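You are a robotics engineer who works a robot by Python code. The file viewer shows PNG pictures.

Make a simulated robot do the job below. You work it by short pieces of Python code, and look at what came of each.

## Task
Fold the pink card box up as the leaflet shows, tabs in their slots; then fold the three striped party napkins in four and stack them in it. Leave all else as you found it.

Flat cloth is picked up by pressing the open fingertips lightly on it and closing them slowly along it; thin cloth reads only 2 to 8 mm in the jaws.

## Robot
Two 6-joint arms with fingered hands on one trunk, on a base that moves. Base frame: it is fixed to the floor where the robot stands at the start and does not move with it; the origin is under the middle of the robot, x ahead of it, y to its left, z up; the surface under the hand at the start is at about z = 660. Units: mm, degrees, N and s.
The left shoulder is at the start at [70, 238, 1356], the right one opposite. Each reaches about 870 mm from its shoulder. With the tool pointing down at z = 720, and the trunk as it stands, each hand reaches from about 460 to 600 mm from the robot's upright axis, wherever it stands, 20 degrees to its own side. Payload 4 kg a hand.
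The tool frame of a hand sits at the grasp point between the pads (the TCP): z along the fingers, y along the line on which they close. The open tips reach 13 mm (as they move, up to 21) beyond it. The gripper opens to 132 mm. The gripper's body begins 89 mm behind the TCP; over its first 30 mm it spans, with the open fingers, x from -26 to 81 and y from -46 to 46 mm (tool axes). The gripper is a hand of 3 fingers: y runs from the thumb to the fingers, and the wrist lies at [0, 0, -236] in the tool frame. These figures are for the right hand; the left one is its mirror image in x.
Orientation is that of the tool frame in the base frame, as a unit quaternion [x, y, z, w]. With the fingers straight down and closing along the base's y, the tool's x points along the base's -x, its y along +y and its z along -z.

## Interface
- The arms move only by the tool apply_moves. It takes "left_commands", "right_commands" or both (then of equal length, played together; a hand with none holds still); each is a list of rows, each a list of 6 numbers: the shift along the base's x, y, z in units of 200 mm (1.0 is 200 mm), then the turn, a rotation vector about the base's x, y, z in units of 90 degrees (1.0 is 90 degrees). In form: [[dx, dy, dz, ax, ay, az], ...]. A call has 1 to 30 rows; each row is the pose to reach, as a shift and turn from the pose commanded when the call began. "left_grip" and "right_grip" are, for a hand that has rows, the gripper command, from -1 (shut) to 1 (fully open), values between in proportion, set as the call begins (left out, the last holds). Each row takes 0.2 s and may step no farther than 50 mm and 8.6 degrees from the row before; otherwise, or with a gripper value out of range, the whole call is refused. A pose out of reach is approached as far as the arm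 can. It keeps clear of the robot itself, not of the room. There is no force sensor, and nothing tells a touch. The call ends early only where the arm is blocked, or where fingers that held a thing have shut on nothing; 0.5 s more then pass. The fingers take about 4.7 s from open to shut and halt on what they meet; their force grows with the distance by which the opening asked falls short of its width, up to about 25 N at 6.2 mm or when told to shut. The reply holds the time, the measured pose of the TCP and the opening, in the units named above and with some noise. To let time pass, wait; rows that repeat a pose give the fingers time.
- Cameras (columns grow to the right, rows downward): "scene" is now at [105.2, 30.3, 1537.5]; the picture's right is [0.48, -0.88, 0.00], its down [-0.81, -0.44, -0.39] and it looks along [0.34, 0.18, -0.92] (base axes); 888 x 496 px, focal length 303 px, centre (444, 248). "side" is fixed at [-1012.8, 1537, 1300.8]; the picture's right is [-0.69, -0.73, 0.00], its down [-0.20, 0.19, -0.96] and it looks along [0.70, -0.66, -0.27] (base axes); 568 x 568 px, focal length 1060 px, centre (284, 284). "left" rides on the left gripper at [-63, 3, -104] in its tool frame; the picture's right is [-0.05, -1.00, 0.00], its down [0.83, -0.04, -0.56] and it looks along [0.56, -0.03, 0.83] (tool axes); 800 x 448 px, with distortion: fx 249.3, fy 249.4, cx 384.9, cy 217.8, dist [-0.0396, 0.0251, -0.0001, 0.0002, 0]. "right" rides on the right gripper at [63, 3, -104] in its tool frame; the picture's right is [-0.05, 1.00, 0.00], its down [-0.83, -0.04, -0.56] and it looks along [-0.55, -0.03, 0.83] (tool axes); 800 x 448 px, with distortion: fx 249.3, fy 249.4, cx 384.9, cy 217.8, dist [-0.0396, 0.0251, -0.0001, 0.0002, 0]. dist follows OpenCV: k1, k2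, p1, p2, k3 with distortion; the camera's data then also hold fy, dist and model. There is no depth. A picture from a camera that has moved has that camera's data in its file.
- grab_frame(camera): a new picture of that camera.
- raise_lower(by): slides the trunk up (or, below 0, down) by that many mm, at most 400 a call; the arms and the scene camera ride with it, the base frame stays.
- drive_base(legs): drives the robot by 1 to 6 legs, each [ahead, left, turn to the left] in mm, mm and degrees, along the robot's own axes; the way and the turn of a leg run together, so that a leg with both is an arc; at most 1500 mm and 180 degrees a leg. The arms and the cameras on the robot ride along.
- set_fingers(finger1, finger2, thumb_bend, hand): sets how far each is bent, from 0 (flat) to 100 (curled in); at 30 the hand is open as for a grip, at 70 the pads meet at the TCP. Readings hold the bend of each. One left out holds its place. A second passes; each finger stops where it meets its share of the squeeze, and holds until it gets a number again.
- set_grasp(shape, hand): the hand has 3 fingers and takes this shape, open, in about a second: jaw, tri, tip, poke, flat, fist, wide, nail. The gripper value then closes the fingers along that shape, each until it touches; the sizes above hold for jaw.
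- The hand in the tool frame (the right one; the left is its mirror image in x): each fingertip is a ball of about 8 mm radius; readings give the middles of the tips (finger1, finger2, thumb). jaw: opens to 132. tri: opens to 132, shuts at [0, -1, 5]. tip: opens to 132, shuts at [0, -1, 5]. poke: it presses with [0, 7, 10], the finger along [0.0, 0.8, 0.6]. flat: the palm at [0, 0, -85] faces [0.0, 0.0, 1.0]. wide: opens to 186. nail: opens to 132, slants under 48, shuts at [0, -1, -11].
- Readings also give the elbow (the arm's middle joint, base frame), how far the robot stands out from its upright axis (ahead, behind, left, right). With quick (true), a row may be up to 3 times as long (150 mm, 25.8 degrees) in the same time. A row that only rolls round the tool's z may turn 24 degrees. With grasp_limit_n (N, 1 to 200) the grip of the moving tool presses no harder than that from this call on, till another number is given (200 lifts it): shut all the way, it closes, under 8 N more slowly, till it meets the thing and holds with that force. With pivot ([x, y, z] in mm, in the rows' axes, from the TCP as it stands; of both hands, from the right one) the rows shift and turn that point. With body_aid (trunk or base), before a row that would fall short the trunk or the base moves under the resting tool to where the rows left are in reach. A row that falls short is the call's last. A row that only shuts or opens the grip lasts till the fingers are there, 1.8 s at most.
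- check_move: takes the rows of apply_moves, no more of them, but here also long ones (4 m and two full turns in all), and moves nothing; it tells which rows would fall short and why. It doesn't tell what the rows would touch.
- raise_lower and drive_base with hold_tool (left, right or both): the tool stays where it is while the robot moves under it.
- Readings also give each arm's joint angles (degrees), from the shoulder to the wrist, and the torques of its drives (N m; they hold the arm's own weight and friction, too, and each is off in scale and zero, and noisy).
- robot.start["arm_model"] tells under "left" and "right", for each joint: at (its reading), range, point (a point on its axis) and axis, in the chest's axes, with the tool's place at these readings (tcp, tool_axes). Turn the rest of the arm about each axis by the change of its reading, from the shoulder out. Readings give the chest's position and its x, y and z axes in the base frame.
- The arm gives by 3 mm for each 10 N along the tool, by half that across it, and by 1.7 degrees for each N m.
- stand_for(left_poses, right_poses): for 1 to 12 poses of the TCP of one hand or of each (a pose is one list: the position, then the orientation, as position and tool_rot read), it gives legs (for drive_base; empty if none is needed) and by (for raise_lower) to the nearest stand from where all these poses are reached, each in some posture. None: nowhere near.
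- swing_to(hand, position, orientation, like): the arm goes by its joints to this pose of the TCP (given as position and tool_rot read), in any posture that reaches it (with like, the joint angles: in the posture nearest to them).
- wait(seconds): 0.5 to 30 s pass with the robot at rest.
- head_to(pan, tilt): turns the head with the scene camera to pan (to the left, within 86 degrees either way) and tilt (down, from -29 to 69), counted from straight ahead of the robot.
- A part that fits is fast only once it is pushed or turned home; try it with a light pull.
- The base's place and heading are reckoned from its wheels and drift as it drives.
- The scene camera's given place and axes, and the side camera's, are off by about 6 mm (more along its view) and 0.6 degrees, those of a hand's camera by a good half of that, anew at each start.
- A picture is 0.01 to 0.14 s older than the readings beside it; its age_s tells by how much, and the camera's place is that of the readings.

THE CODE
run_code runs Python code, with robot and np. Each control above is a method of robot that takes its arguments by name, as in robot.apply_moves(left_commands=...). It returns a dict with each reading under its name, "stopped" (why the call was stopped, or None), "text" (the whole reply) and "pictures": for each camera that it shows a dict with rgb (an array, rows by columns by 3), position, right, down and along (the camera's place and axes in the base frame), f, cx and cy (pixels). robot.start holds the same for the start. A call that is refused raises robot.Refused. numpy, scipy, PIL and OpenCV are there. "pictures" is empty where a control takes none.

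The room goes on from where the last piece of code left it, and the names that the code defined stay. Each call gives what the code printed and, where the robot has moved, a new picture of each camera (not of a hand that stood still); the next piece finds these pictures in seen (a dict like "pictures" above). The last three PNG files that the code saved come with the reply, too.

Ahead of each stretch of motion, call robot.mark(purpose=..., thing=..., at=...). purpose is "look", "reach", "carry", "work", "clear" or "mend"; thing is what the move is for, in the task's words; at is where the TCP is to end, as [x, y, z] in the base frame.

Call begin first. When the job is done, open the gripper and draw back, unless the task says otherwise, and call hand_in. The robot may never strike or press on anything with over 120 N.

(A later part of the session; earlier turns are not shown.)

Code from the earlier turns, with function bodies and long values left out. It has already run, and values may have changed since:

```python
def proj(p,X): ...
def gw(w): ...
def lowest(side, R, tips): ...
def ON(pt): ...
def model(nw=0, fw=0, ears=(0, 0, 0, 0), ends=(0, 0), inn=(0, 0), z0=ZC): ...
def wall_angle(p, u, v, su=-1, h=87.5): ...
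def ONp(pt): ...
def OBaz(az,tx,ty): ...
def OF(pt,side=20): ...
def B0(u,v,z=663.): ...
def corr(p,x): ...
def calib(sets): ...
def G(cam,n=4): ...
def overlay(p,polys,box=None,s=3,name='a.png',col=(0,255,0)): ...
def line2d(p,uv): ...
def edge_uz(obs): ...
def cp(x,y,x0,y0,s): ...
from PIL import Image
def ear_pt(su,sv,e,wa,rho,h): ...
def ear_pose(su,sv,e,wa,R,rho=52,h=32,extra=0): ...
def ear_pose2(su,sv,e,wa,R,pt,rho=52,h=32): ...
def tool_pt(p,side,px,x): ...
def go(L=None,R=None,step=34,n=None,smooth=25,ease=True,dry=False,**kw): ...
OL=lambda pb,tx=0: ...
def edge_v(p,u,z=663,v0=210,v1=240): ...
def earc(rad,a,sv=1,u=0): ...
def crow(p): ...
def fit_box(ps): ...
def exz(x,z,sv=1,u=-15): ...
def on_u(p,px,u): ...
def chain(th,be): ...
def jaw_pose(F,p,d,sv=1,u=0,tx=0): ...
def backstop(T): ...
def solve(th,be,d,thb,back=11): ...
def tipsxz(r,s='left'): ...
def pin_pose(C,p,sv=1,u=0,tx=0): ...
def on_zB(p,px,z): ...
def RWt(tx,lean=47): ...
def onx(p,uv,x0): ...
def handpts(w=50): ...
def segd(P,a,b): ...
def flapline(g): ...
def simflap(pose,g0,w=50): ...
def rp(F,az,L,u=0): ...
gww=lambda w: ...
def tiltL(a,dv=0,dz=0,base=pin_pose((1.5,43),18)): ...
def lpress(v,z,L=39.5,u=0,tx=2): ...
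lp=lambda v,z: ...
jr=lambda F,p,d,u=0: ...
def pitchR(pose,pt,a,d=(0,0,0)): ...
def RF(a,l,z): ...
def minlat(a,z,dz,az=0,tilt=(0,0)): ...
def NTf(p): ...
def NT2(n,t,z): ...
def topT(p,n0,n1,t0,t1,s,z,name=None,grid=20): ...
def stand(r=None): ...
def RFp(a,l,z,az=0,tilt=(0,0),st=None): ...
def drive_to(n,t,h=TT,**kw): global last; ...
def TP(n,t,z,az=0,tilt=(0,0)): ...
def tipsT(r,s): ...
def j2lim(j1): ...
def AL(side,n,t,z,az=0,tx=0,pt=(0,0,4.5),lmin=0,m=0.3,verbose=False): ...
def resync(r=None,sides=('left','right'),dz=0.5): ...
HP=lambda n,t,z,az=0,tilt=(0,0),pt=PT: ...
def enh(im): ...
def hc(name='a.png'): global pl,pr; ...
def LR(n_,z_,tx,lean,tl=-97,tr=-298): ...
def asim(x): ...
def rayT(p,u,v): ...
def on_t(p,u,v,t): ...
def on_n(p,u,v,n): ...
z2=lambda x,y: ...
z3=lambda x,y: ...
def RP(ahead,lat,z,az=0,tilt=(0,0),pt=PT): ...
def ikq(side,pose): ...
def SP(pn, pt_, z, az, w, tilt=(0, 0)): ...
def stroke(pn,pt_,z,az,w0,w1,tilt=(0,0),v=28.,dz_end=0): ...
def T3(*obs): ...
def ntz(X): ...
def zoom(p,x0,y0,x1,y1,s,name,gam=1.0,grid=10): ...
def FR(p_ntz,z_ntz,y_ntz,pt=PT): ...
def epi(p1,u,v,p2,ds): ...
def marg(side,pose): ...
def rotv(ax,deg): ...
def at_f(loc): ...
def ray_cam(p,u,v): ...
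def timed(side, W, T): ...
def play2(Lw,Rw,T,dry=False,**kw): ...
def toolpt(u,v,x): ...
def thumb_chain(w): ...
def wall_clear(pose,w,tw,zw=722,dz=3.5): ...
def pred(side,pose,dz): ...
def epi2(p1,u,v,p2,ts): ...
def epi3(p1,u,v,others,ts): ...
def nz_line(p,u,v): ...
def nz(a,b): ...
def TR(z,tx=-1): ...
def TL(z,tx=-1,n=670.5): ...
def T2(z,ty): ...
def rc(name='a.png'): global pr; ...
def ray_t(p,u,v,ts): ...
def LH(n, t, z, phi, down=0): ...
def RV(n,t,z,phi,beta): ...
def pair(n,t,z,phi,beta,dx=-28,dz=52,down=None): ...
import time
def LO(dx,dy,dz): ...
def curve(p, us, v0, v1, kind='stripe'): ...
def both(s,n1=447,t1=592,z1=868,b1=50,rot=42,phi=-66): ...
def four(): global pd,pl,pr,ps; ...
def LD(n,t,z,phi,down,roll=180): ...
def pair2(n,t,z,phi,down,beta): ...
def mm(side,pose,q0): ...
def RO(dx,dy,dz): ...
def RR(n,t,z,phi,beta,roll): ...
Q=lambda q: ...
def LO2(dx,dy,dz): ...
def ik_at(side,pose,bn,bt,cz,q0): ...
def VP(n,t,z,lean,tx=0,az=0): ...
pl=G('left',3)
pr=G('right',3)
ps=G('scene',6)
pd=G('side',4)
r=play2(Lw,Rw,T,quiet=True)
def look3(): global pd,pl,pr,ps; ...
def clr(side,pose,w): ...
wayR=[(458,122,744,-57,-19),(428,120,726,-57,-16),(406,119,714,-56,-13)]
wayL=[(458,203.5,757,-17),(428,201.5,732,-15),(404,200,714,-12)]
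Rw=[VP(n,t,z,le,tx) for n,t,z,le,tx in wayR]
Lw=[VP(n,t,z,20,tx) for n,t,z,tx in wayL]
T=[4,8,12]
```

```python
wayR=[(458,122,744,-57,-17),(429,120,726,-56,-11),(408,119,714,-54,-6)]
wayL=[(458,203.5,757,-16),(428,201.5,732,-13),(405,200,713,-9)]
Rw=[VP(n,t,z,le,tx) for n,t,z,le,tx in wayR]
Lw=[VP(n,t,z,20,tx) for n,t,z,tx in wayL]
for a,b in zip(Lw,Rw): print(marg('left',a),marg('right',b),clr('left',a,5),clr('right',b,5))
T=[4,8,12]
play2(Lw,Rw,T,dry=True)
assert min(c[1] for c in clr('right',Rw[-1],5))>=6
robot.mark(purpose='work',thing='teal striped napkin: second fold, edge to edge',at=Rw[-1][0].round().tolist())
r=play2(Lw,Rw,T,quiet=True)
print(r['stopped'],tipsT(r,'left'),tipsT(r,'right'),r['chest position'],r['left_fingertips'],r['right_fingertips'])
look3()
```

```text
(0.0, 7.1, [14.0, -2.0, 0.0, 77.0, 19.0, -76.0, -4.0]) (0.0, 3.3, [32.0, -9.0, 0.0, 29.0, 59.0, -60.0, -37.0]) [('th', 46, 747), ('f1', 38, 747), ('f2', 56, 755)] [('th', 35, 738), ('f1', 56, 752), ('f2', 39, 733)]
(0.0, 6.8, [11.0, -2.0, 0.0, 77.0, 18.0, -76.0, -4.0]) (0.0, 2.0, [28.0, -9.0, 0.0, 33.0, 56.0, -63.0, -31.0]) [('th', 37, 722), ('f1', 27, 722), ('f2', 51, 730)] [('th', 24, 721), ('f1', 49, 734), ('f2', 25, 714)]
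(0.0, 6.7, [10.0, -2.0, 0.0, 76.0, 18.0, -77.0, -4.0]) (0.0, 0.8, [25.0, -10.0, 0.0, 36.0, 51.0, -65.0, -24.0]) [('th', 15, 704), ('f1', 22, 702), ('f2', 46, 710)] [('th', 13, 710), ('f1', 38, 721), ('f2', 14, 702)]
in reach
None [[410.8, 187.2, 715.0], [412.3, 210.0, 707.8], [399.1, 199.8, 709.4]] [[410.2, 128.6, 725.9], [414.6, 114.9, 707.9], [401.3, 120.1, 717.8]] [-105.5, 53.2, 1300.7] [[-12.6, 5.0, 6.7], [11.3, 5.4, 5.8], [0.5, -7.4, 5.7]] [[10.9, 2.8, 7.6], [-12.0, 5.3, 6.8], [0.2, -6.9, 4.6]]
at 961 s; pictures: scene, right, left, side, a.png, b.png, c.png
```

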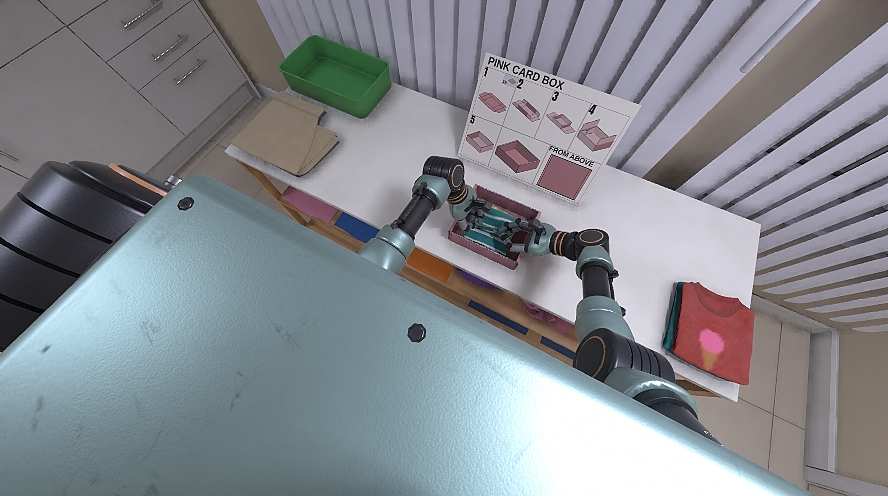

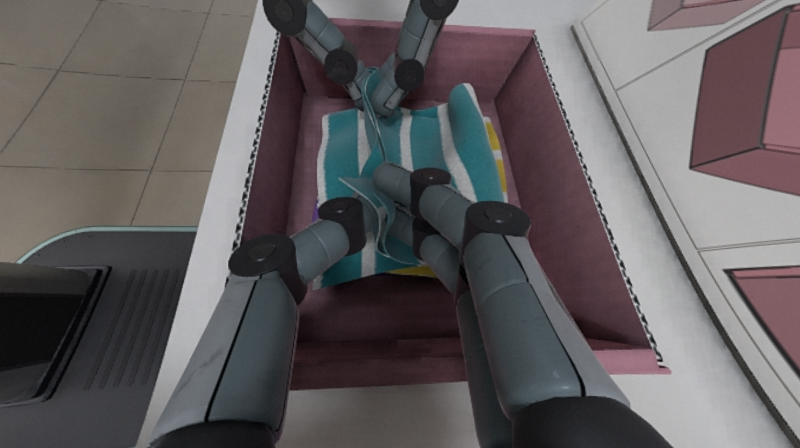

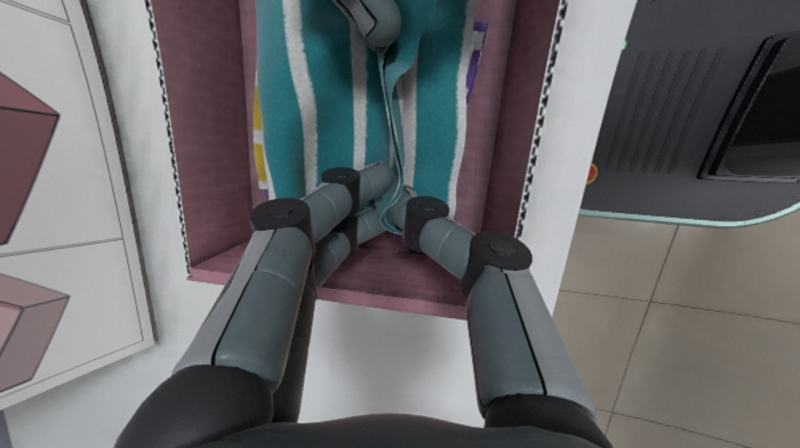

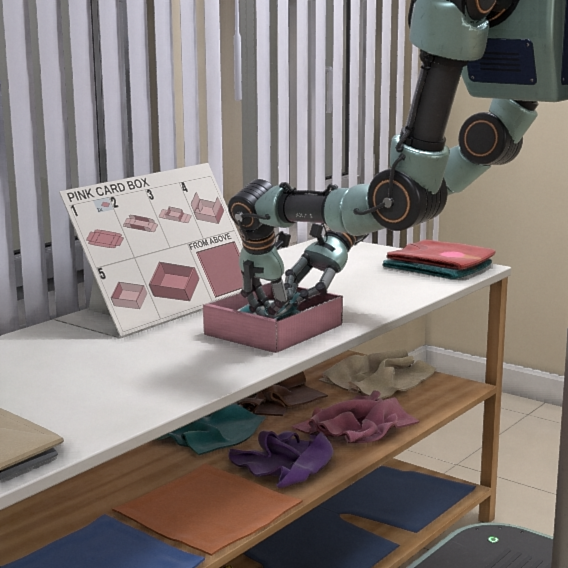

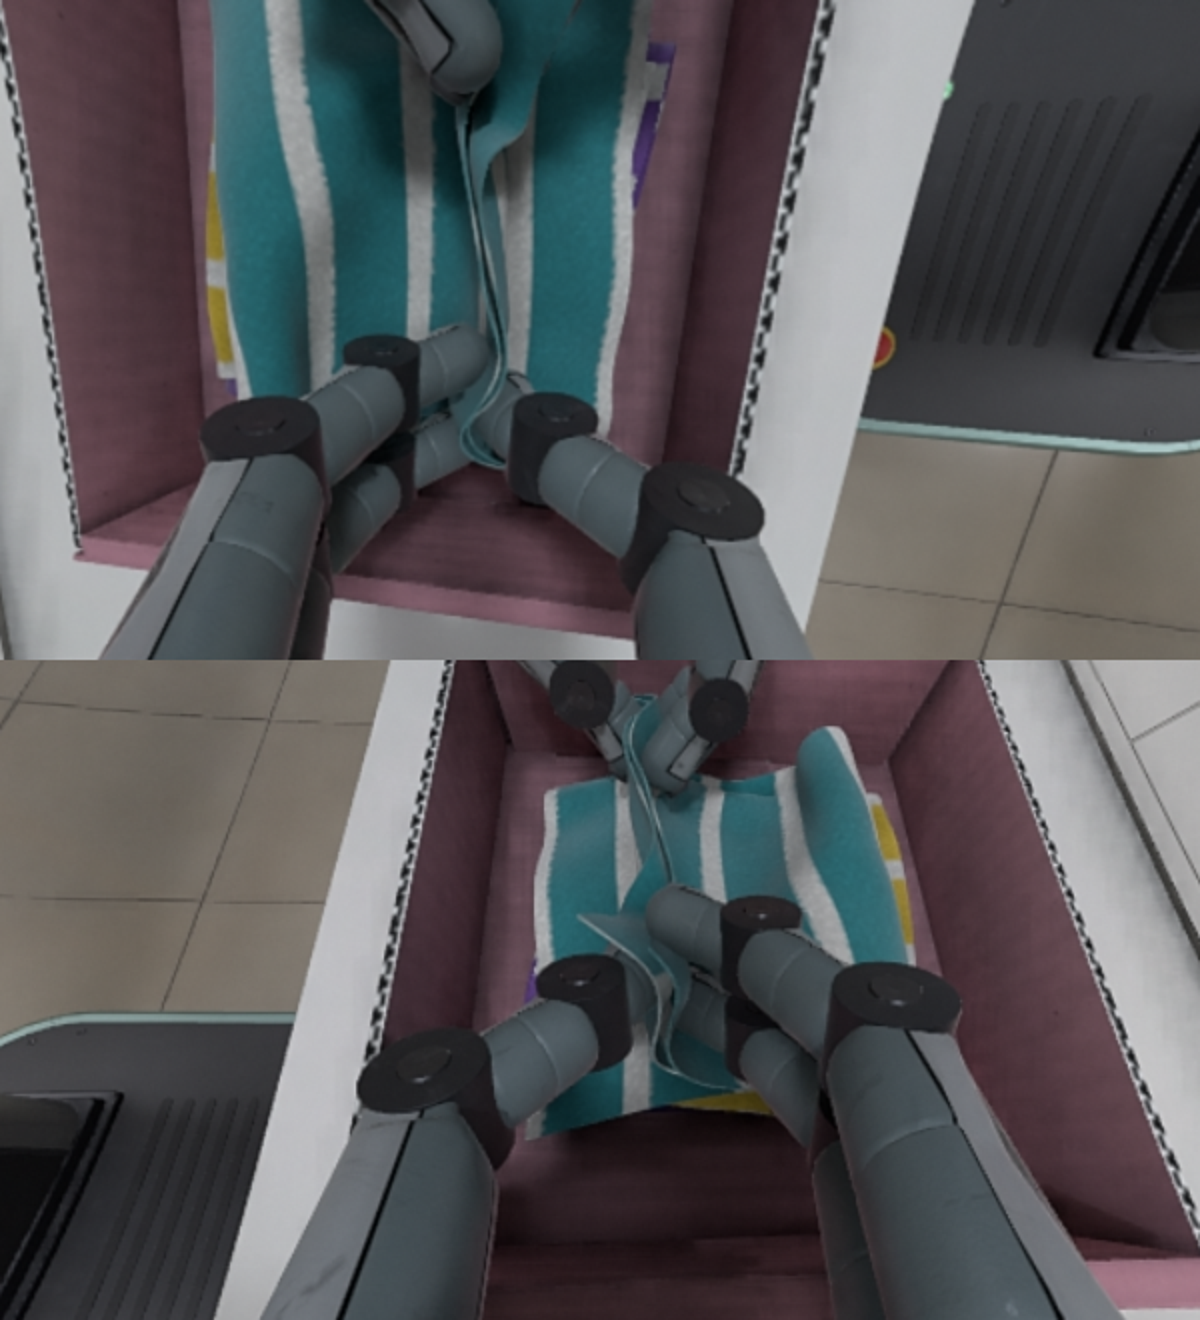

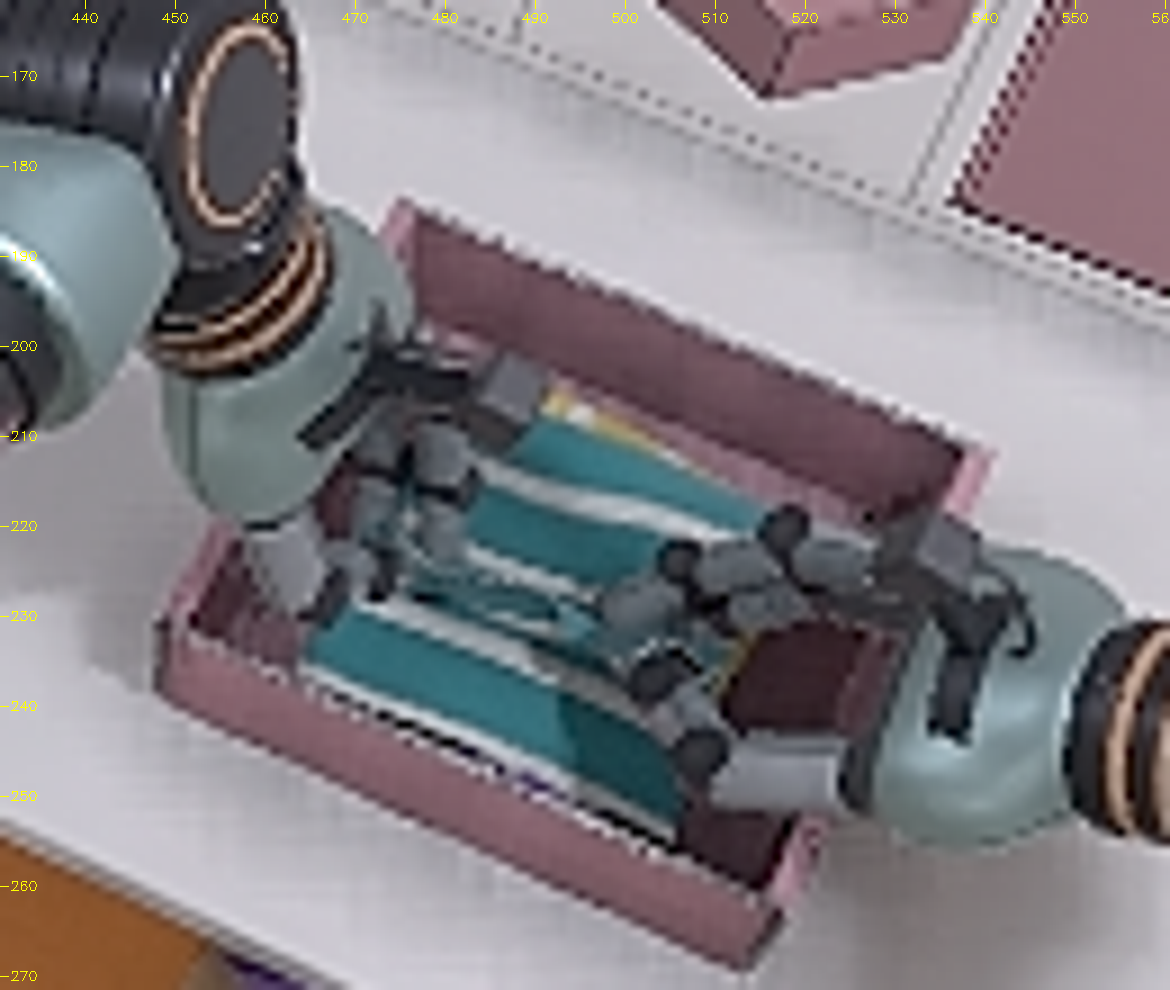

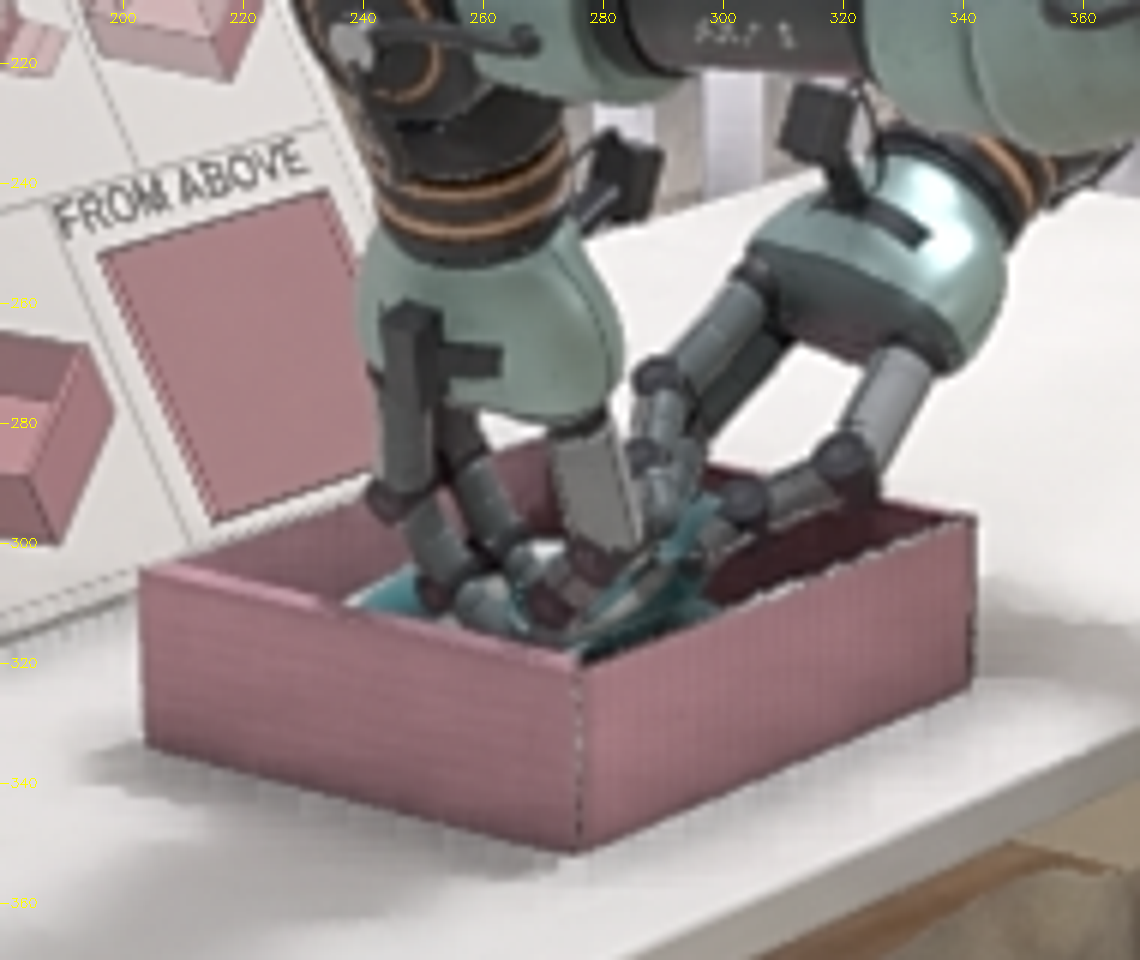

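```python
Image.fromarray(np.hstack([topT(pl,335,530,70,250,4,698,None,10),topT(pr,335,530,70,250,4,698,None,10)])).save('a.png')
zoom(pr,290,50,530,300,5,'b.png',0.75,10); zoom(pl,230,0,510,250,5,'c.png',0.75,10);
```

```text
at 961 s; pictures: a.png, b.png, c.png
```

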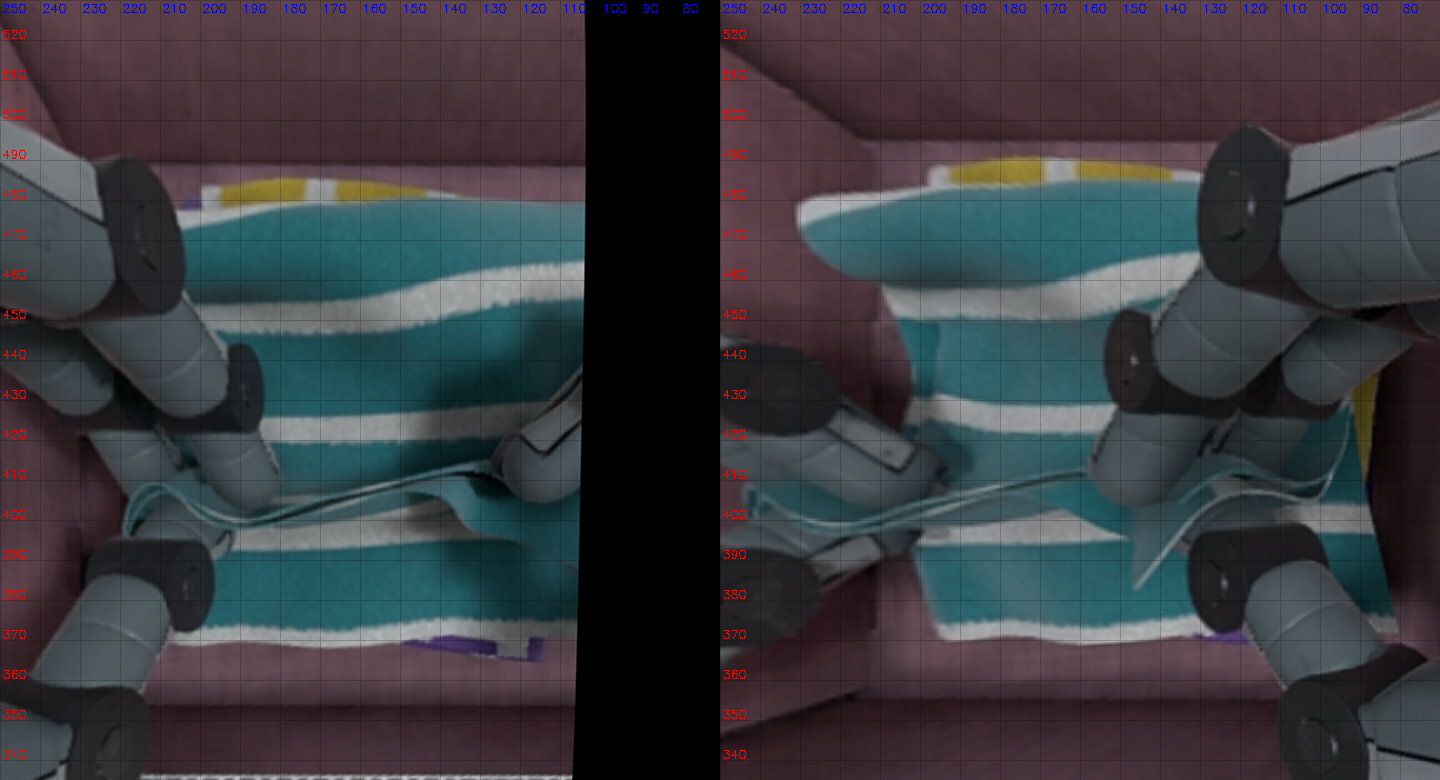

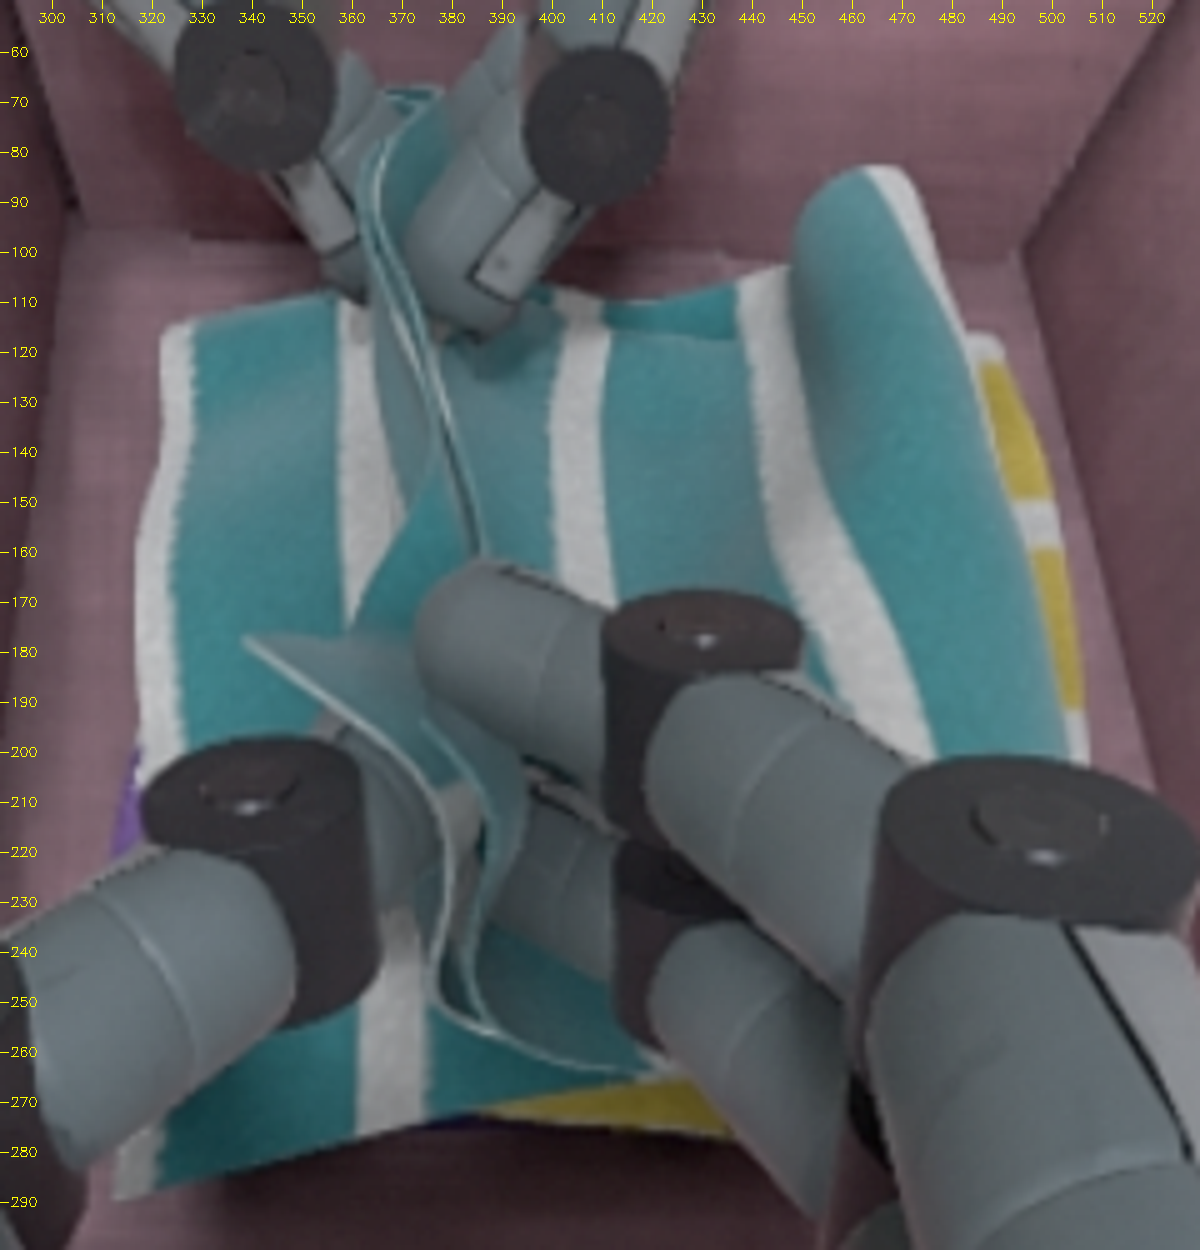

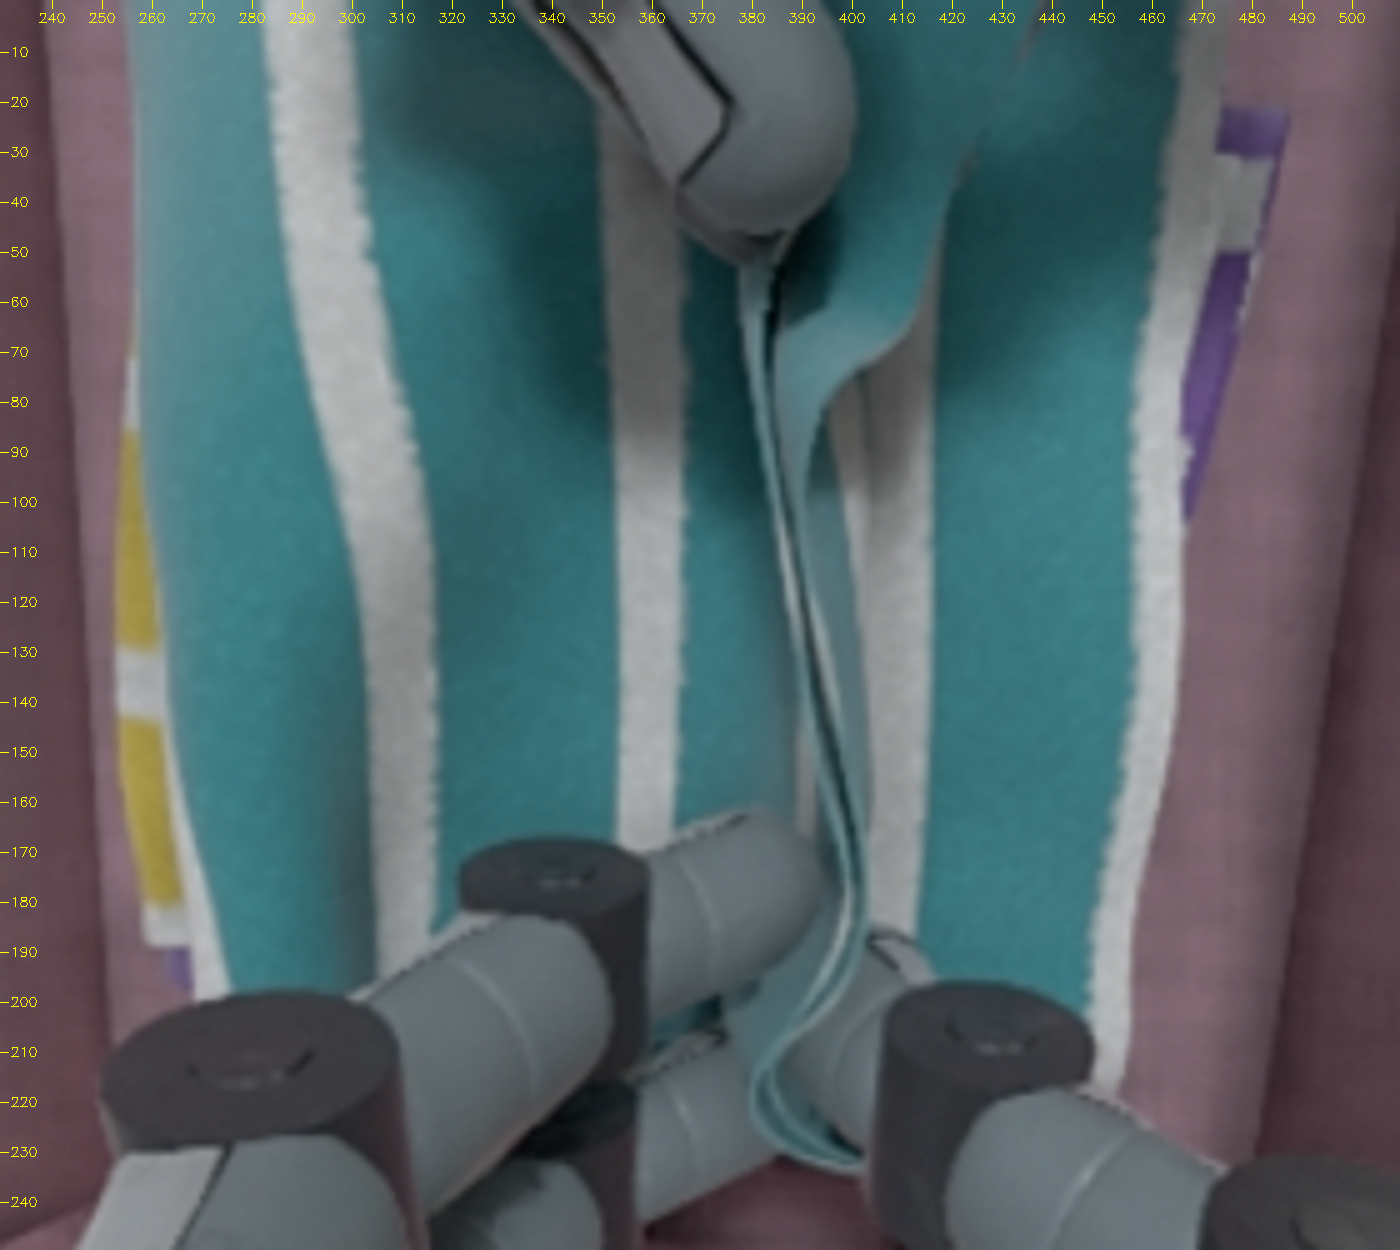

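```python
wayR=[(401,119,716,-54,0),(388,118,722,-53,7),(381,114,740,-52,7),(386,100,790,-50,0)]
wayL=[(398,200,715,20,-1),(385,201,721,20,9),(378,203,739,20,10),(385,212,790,18,2)]
Rw=[VP(n,t,z,le,tx) for n,t,z,le,tx in wayR]
Lw=[VP(n,t,z,le,tx) for n,t,z,le,tx in wayL]
T=[3,7,10,14]
for a,b in zip(Lw,Rw): print(marg('left',a),marg('right',b))
for i,(a,b) in enumerate(zip(timed('left',Lw,T),timed('right',Rw,T))):
    w=min(30,5+7*(i+1)); print(i+1,w,clr('left',a,w),clr('right',b,w))
play2(Lw,Rw,T,dry=True)
```

```text
(0.0, 6.8, [15.0, -2.0, 0.0, 71.0, 18.0, -84.0, -1.0]) (0.0, 1.6, [28.0, -10.0, 0.0, 33.0, 50.0, -67.0, -20.0])
(0.0, 7.8, [20.0, -2.0, 0.0, 64.0, 18.0, -92.0, 2.0]) (0.0, 1.3, [27.0, -10.0, 0.0, 35.0, 48.0, -72.0, -12.0])
(0.0, 7.7, [19.0, -2.0, 0.0, 69.0, 19.0, -96.0, 4.0]) (0.0, -0.5, [22.0, -10.0, 0.0, 48.0, 44.0, -77.0, -6.0])
(0.0, 6.9, [13.0, -2.0, 0.0, 86.0, 16.0, -101.0, 4.0]) (0.0, -2.5, [14.0, -12.0, 0.0, 70.0, 39.0, -84.0, -2.0])
1 12 [('th', 15, 704), ('f1', 22, 703), ('f2', 46, 711)] [('th', 13, 710), ('f1', 38, 721), ('f2', 14, 702)]
2 19 [('th', 13, 705), ('f1', 22, 703), ('f2', 46, 712)] [('th', 12, 711), ('f1', 37, 722), ('f2', 13, 702)]
3 26 [('th', 10, 707), ('f1', 22, 703), ('f2', 46, 712)] [('th', 11, 712), ('f1', 36, 722), ('f2', 12, 703)]
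4 30 [('th', 8, 708), ('f1', 22, 703), ('f2', 46, 711)] [('th', 10, 714), ('f1', 36, 722), ('f2', 12, 703)]
5 30 [('th', 8, 711), ('f1', 21, 703), ('f2', 45, 712)] [('th', 9, 716), ('f1', 36, 723), ('f2', 12, 703)]
6 30 [('th', 7, 713), ('f1', 21, 704), ('f2', 45, 712)] [('th', 9, 718), ('f1', 36, 724), ('f2', 12, 704)]
7 30 [('th', 6, 716), ('f1', 21, 705), ('f2', 45, 713)] [('th', 9, 721), ('f1', 36, 725), ('f2', 12, 706)]
8 30 [('th', 5, 720), ('f1', 22, 709), ('f2', 46, 717)] [('th', 10, 725), ('f1', 39, 729), ('f2', 15, 710)]
9 30 [('th', 7, 727), ('f1', 23, 715), ('f2', 46, 724)] [('th', 12, 731), ('f1', 44, 735), ('f2', 20, 716)]
10 30 [('th', 13, 735), ('f1', 26, 723), ('f2', 47, 731)] [('th', 18, 739), ('f1', 49, 743), ('f2', 26, 724)]
11 30 [('th', 21, 743), ('f1', 29, 733), ('f2', 51, 741)] [('th', 26, 748), ('f1', 57, 753), ('f2', 33, 734)]
12 30 [('th', 32, 754), ('f1', 35, 746), ('f2', 57, 754)] [('th', 36, 758), ('f1', 66, 765), ('f2', 42, 746)]
13 30 [('th', 45, 768), ('f1', 45, 761), ('f2', 65, 768)] [('th', 49, 772), ('f1', 75, 779), ('f2', 51, 761)]
14 30 [('th', 61, 783), ('f1', 59, 777), ('f2', 76, 785)] [('th', 64, 786), ('f1', 85, 795), ('f2', 62, 777)]
Traceback (most recent call last):
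  File "code432", line 9, in <module>
    play2(Lw,Rw,T,dry=True)
    ~~~~~^^^^^^^^^^^^^^^^^^
  File "code228", line 18, in play2
    if 'short' in t: raise RuntimeError('not moved: '+t.split('\n')[0])
                     ^^^^^^^^^^^^^^^^^^^^^^^^^^^^^^^^^^^^^^^^^^^^^^^^^^
RuntimeError: not moved: right hand would fall short: row 11, 12, 13, 14 (row 11: the arm would meet the robot's body; short by 10.0 mm and 2.0 degrees; the last pose is in reach with the trunk moved by 100.0 mm; with body_aid the robot looks for a place from which the rows are in reach)
at 965 s; pictures: scene, side
```

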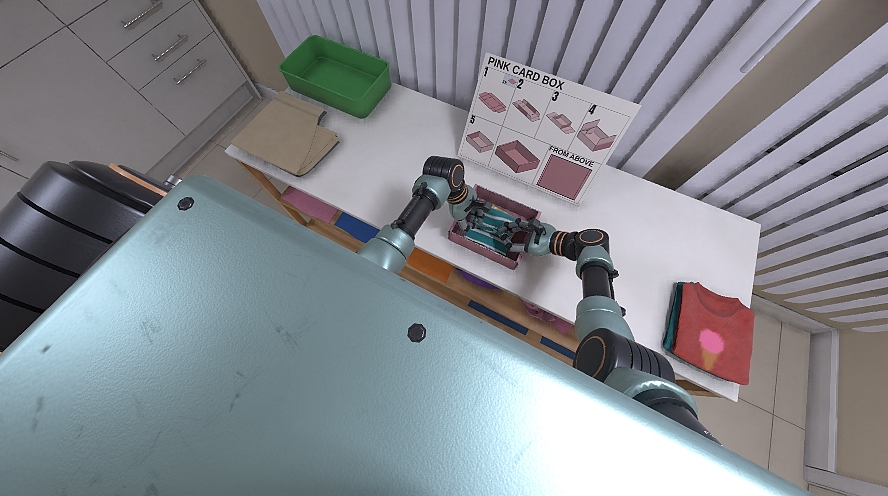

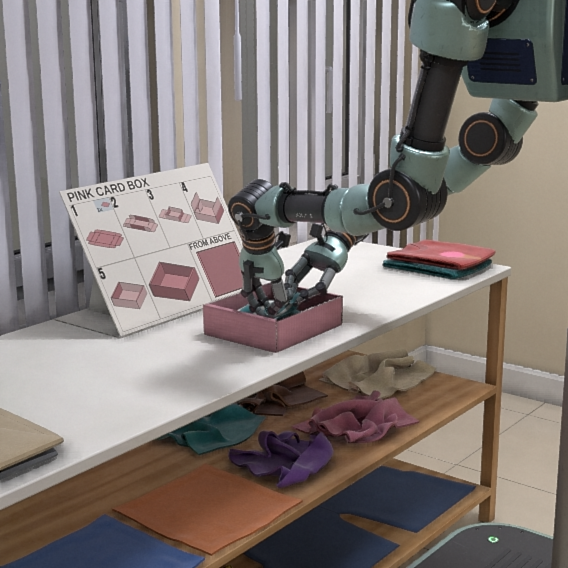

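```python
wayR=[(401,119,716,-54,0),(388,118,722,-54,7),(382,112,740,-55,8),(392,85,778,-59,4)]
wayL=[(398,200,715.5,20,0),(386,201,722,20,10),(380,203,740,20,11),(388,210,780,18,3)]
Rw=[VP(n,t,z,le,tx) for n,t,z,le,tx in wayR]
Lw=[VP(n,t,z,le,tx) for n,t,z,le,tx in wayL]
T=[3,7,10,14]
for a,b in zip(Lw,Rw): print(marg('left',a),marg('right',b))
print(min(min(c[1] for c in clr('left',a,30)+clr('right',b,30)) for a,b in list(zip(timed('left',Lw,T),timed('right',Rw,T)))[2:]))
play2(Lw,Rw,T,dry=True)
robot.mark(purpose='clear',thing='teal striped napkin',at=Rw[-1][0].round().tolist())
r=play2(Lw,Rw,T,lg=gw(30),rg=gww(30),quiet=True)
print(r['stopped'],tipsT(r,'left'),tipsT(r,'right'),r['left_width'],r['right_width'])
look3()
```

```text
(0.0, 6.9, [15.0, -2.0, 0.0, 70.0, 18.0, -85.0, -1.0]) (0.0, 1.6, [28.0, -10.0, 0.0, 33.0, 50.0, -67.0, -20.0])
(0.0, 7.9, [21.0, -2.0, 0.0, 62.0, 19.0, -92.0, 2.0]) (0.0, 1.7, [28.0, -9.0, 0.0, 34.0, 49.0, -72.0, -13.0])
(0.0, 7.9, [20.0, -2.0, 0.0, 67.0, 19.0, -97.0, 4.0]) (0.0, 0.9, [23.0, -9.0, 0.0, 44.0, 49.0, -77.0, -8.0])
(0.0, 6.8, [15.0, -2.0, 0.0, 83.0, 16.0, -99.0, 4.0]) (0.0, 3.6, [19.0, -6.0, 0.0, 56.0, 54.0, -82.0, -8.0])
7
in reach
None [[410.3, 199.4, 781.5], [410.2, 222.5, 773.3], [363.5, 210.4, 781.0]] [[415.7, 91.1, 791.3], [415.7, 79.1, 770.3], [367.5, 85.2, 783.7]] 29.4 30.8
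at 969 s; pictures: scene, right, left, side, a.png, b.png, c.png
```

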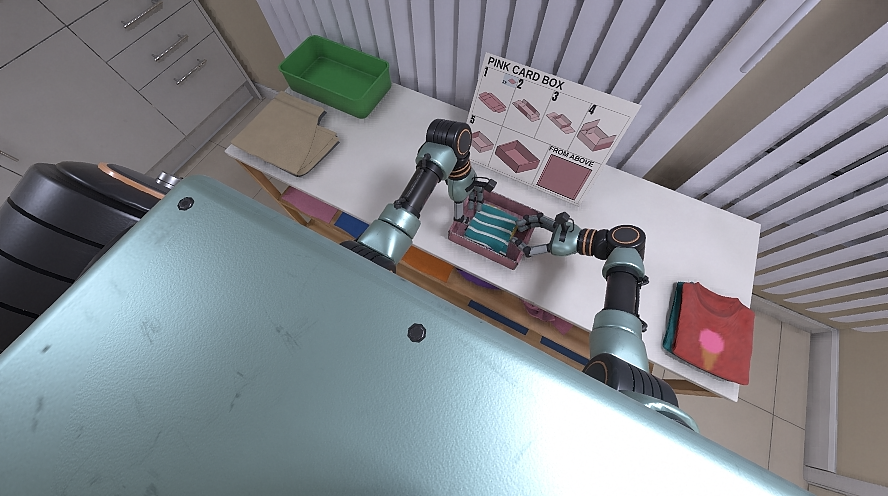

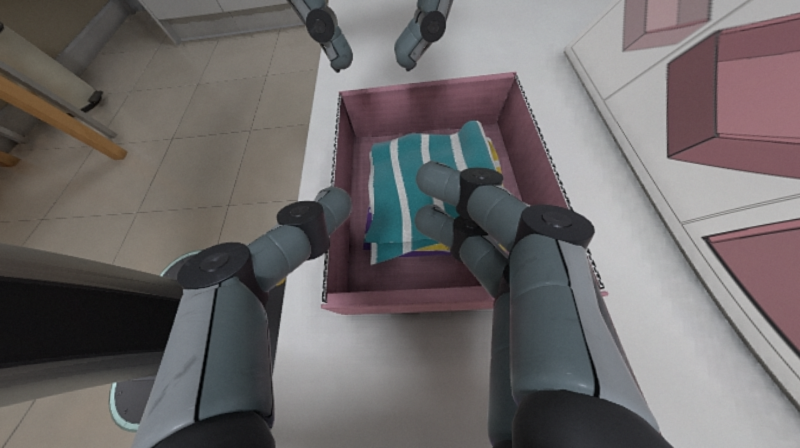

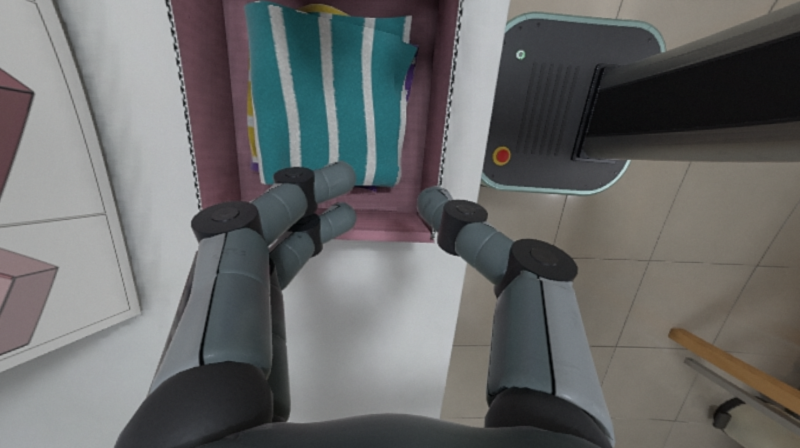

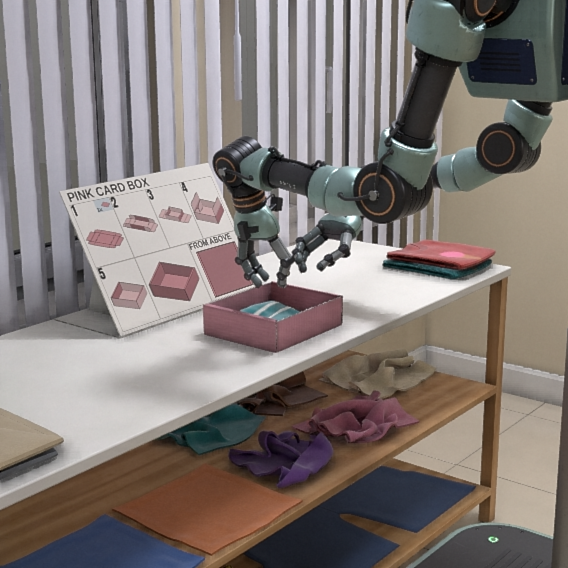

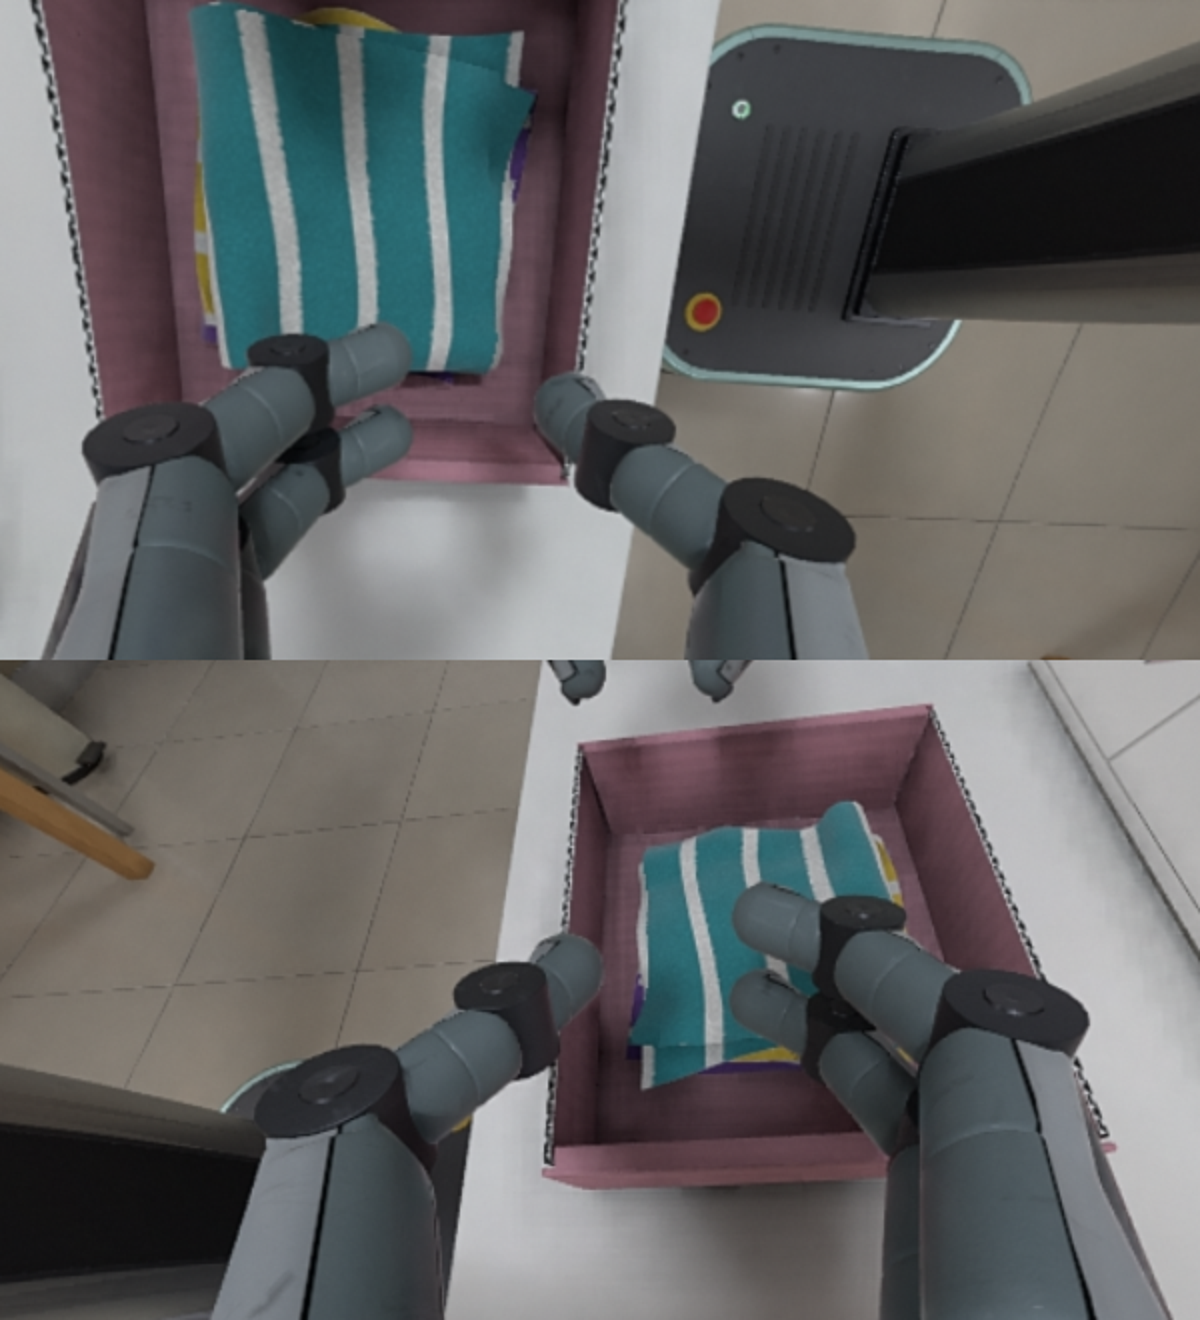

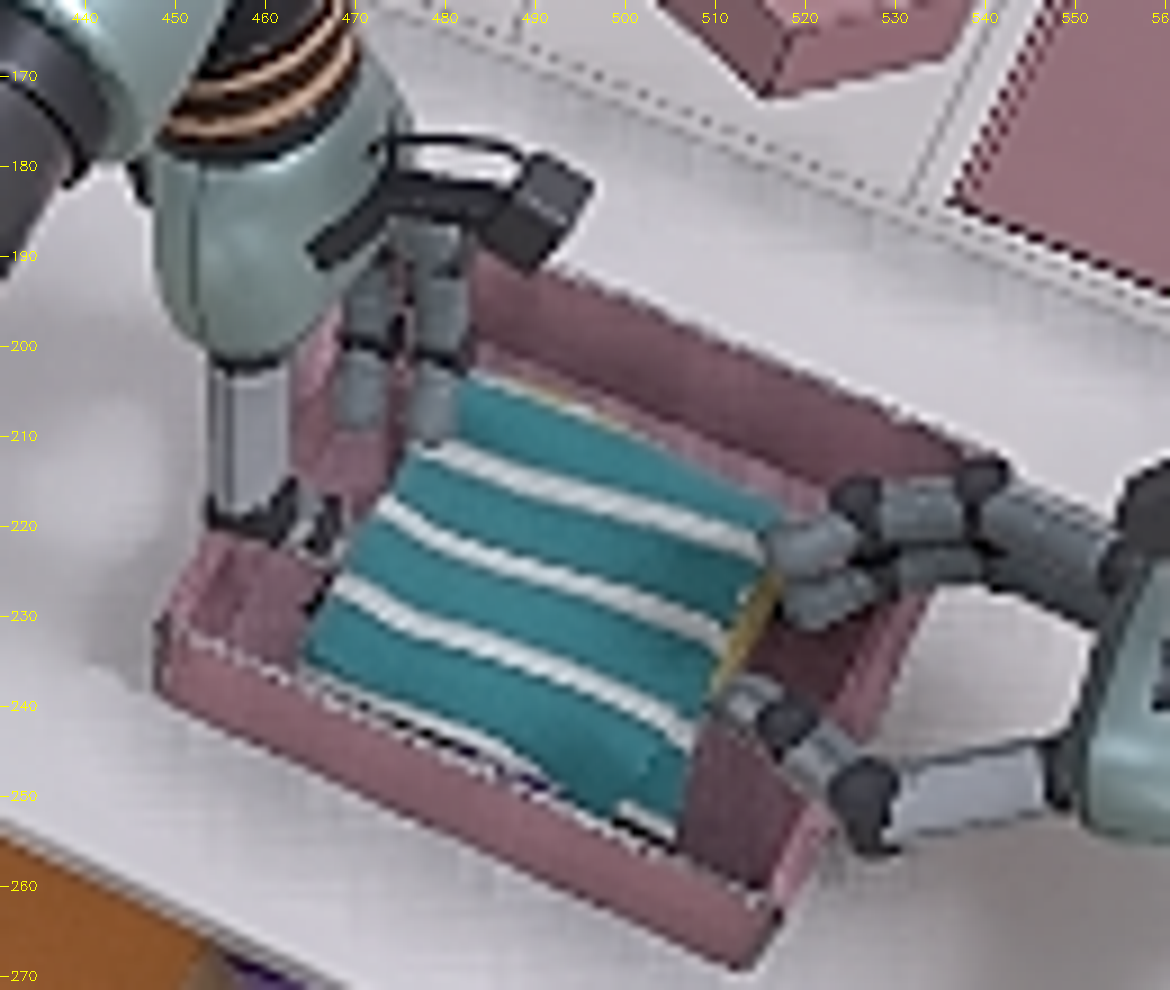

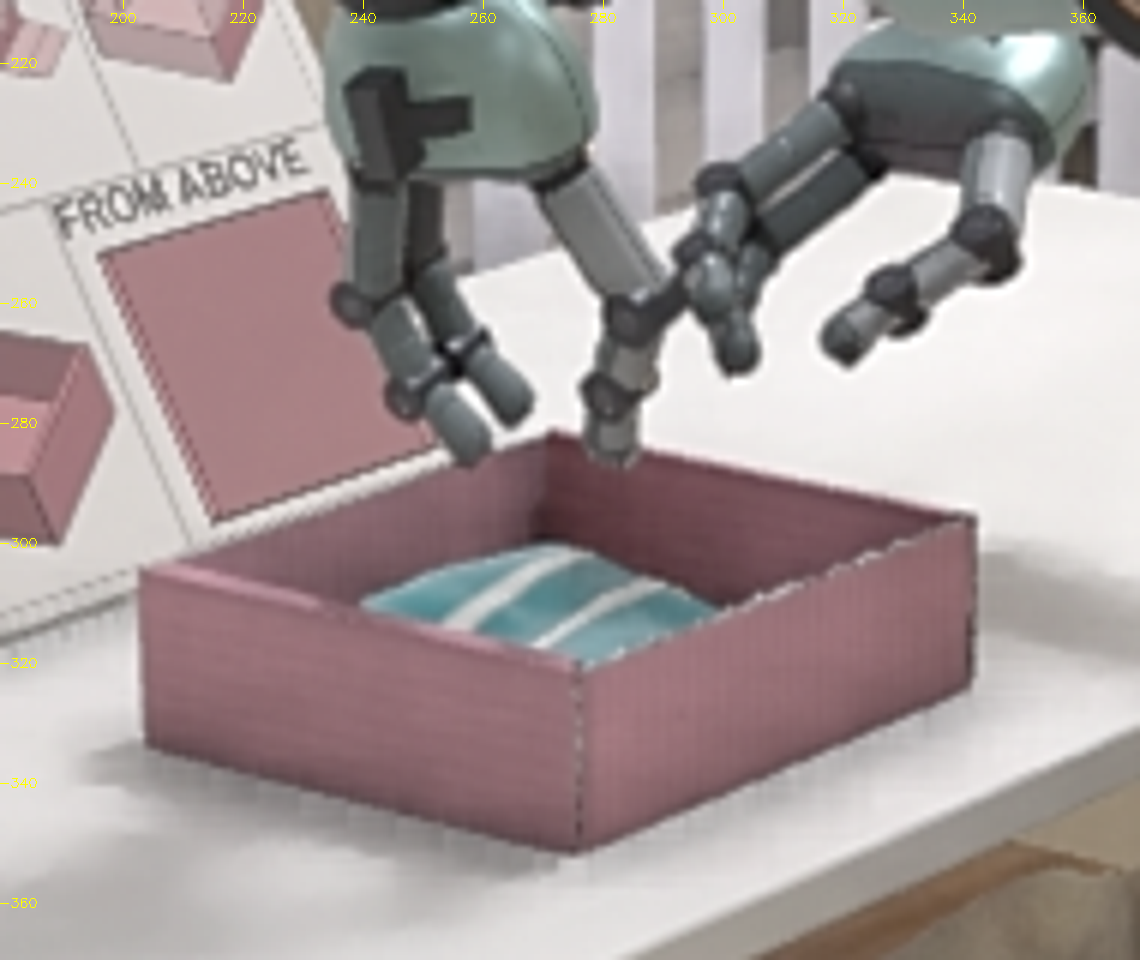

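```python
for nm,obs in (('s6 -t',[(pd,274,300.7),(pl,271,6),(ps,515,222.5)]),('s7 -t',[(pd,287,306),(pl,325,14),(ps,511,233)]),('horn',[(pr,474,122),(pl,263,182),(ps,482.5,202.5)]),('top corner',[(pl,417,47),(pr,364,242)]),('low corner',[(pl,411,16),(pr,371,264)]),('tube corner',[(pl,397,184),(pr,373,146)])):
    X,e=T3(*obs); print(nm,ntz(X).round(),[x.tolist() for x in e])
Image.fromarray(np.hstack([topT(pl,330,535,40,270,3,695,None,20),topT(ps,330,535,40,270,3,695,None,20)])).save('a.png')
zoom(pl,220,0,470,250,5,'b.png',0.75,10); zoom(pr,310,60,610,325,4,'c.png',0.7,20);
```

```text
s6 -t [466. 101. 701.] [[0.7, -0.4], [-0.4, 5.5], [0.6, 0.2]]
s7 -t [432.  99. 695.] [[1.5, -0.2], [-2.4, 4.1], [0.2, -0.1]]
horn [478. 214. 704.] [[0.9, -1.0], [-1.7, -0.9], [-0.4, 0.6]]
top corner [362. 105. 678.] [[-0.7, -0.0], [-0.6, 0.0]]
low corner [369.  84. 677.] [[-0.6, -0.0], [-0.5, 0.1]]
tube corner [372. 214. 683.] [[-1.5, -0.1], [-1.2, 0.1]]
at 969 s; pictures: a.png, b.png, c.png
```

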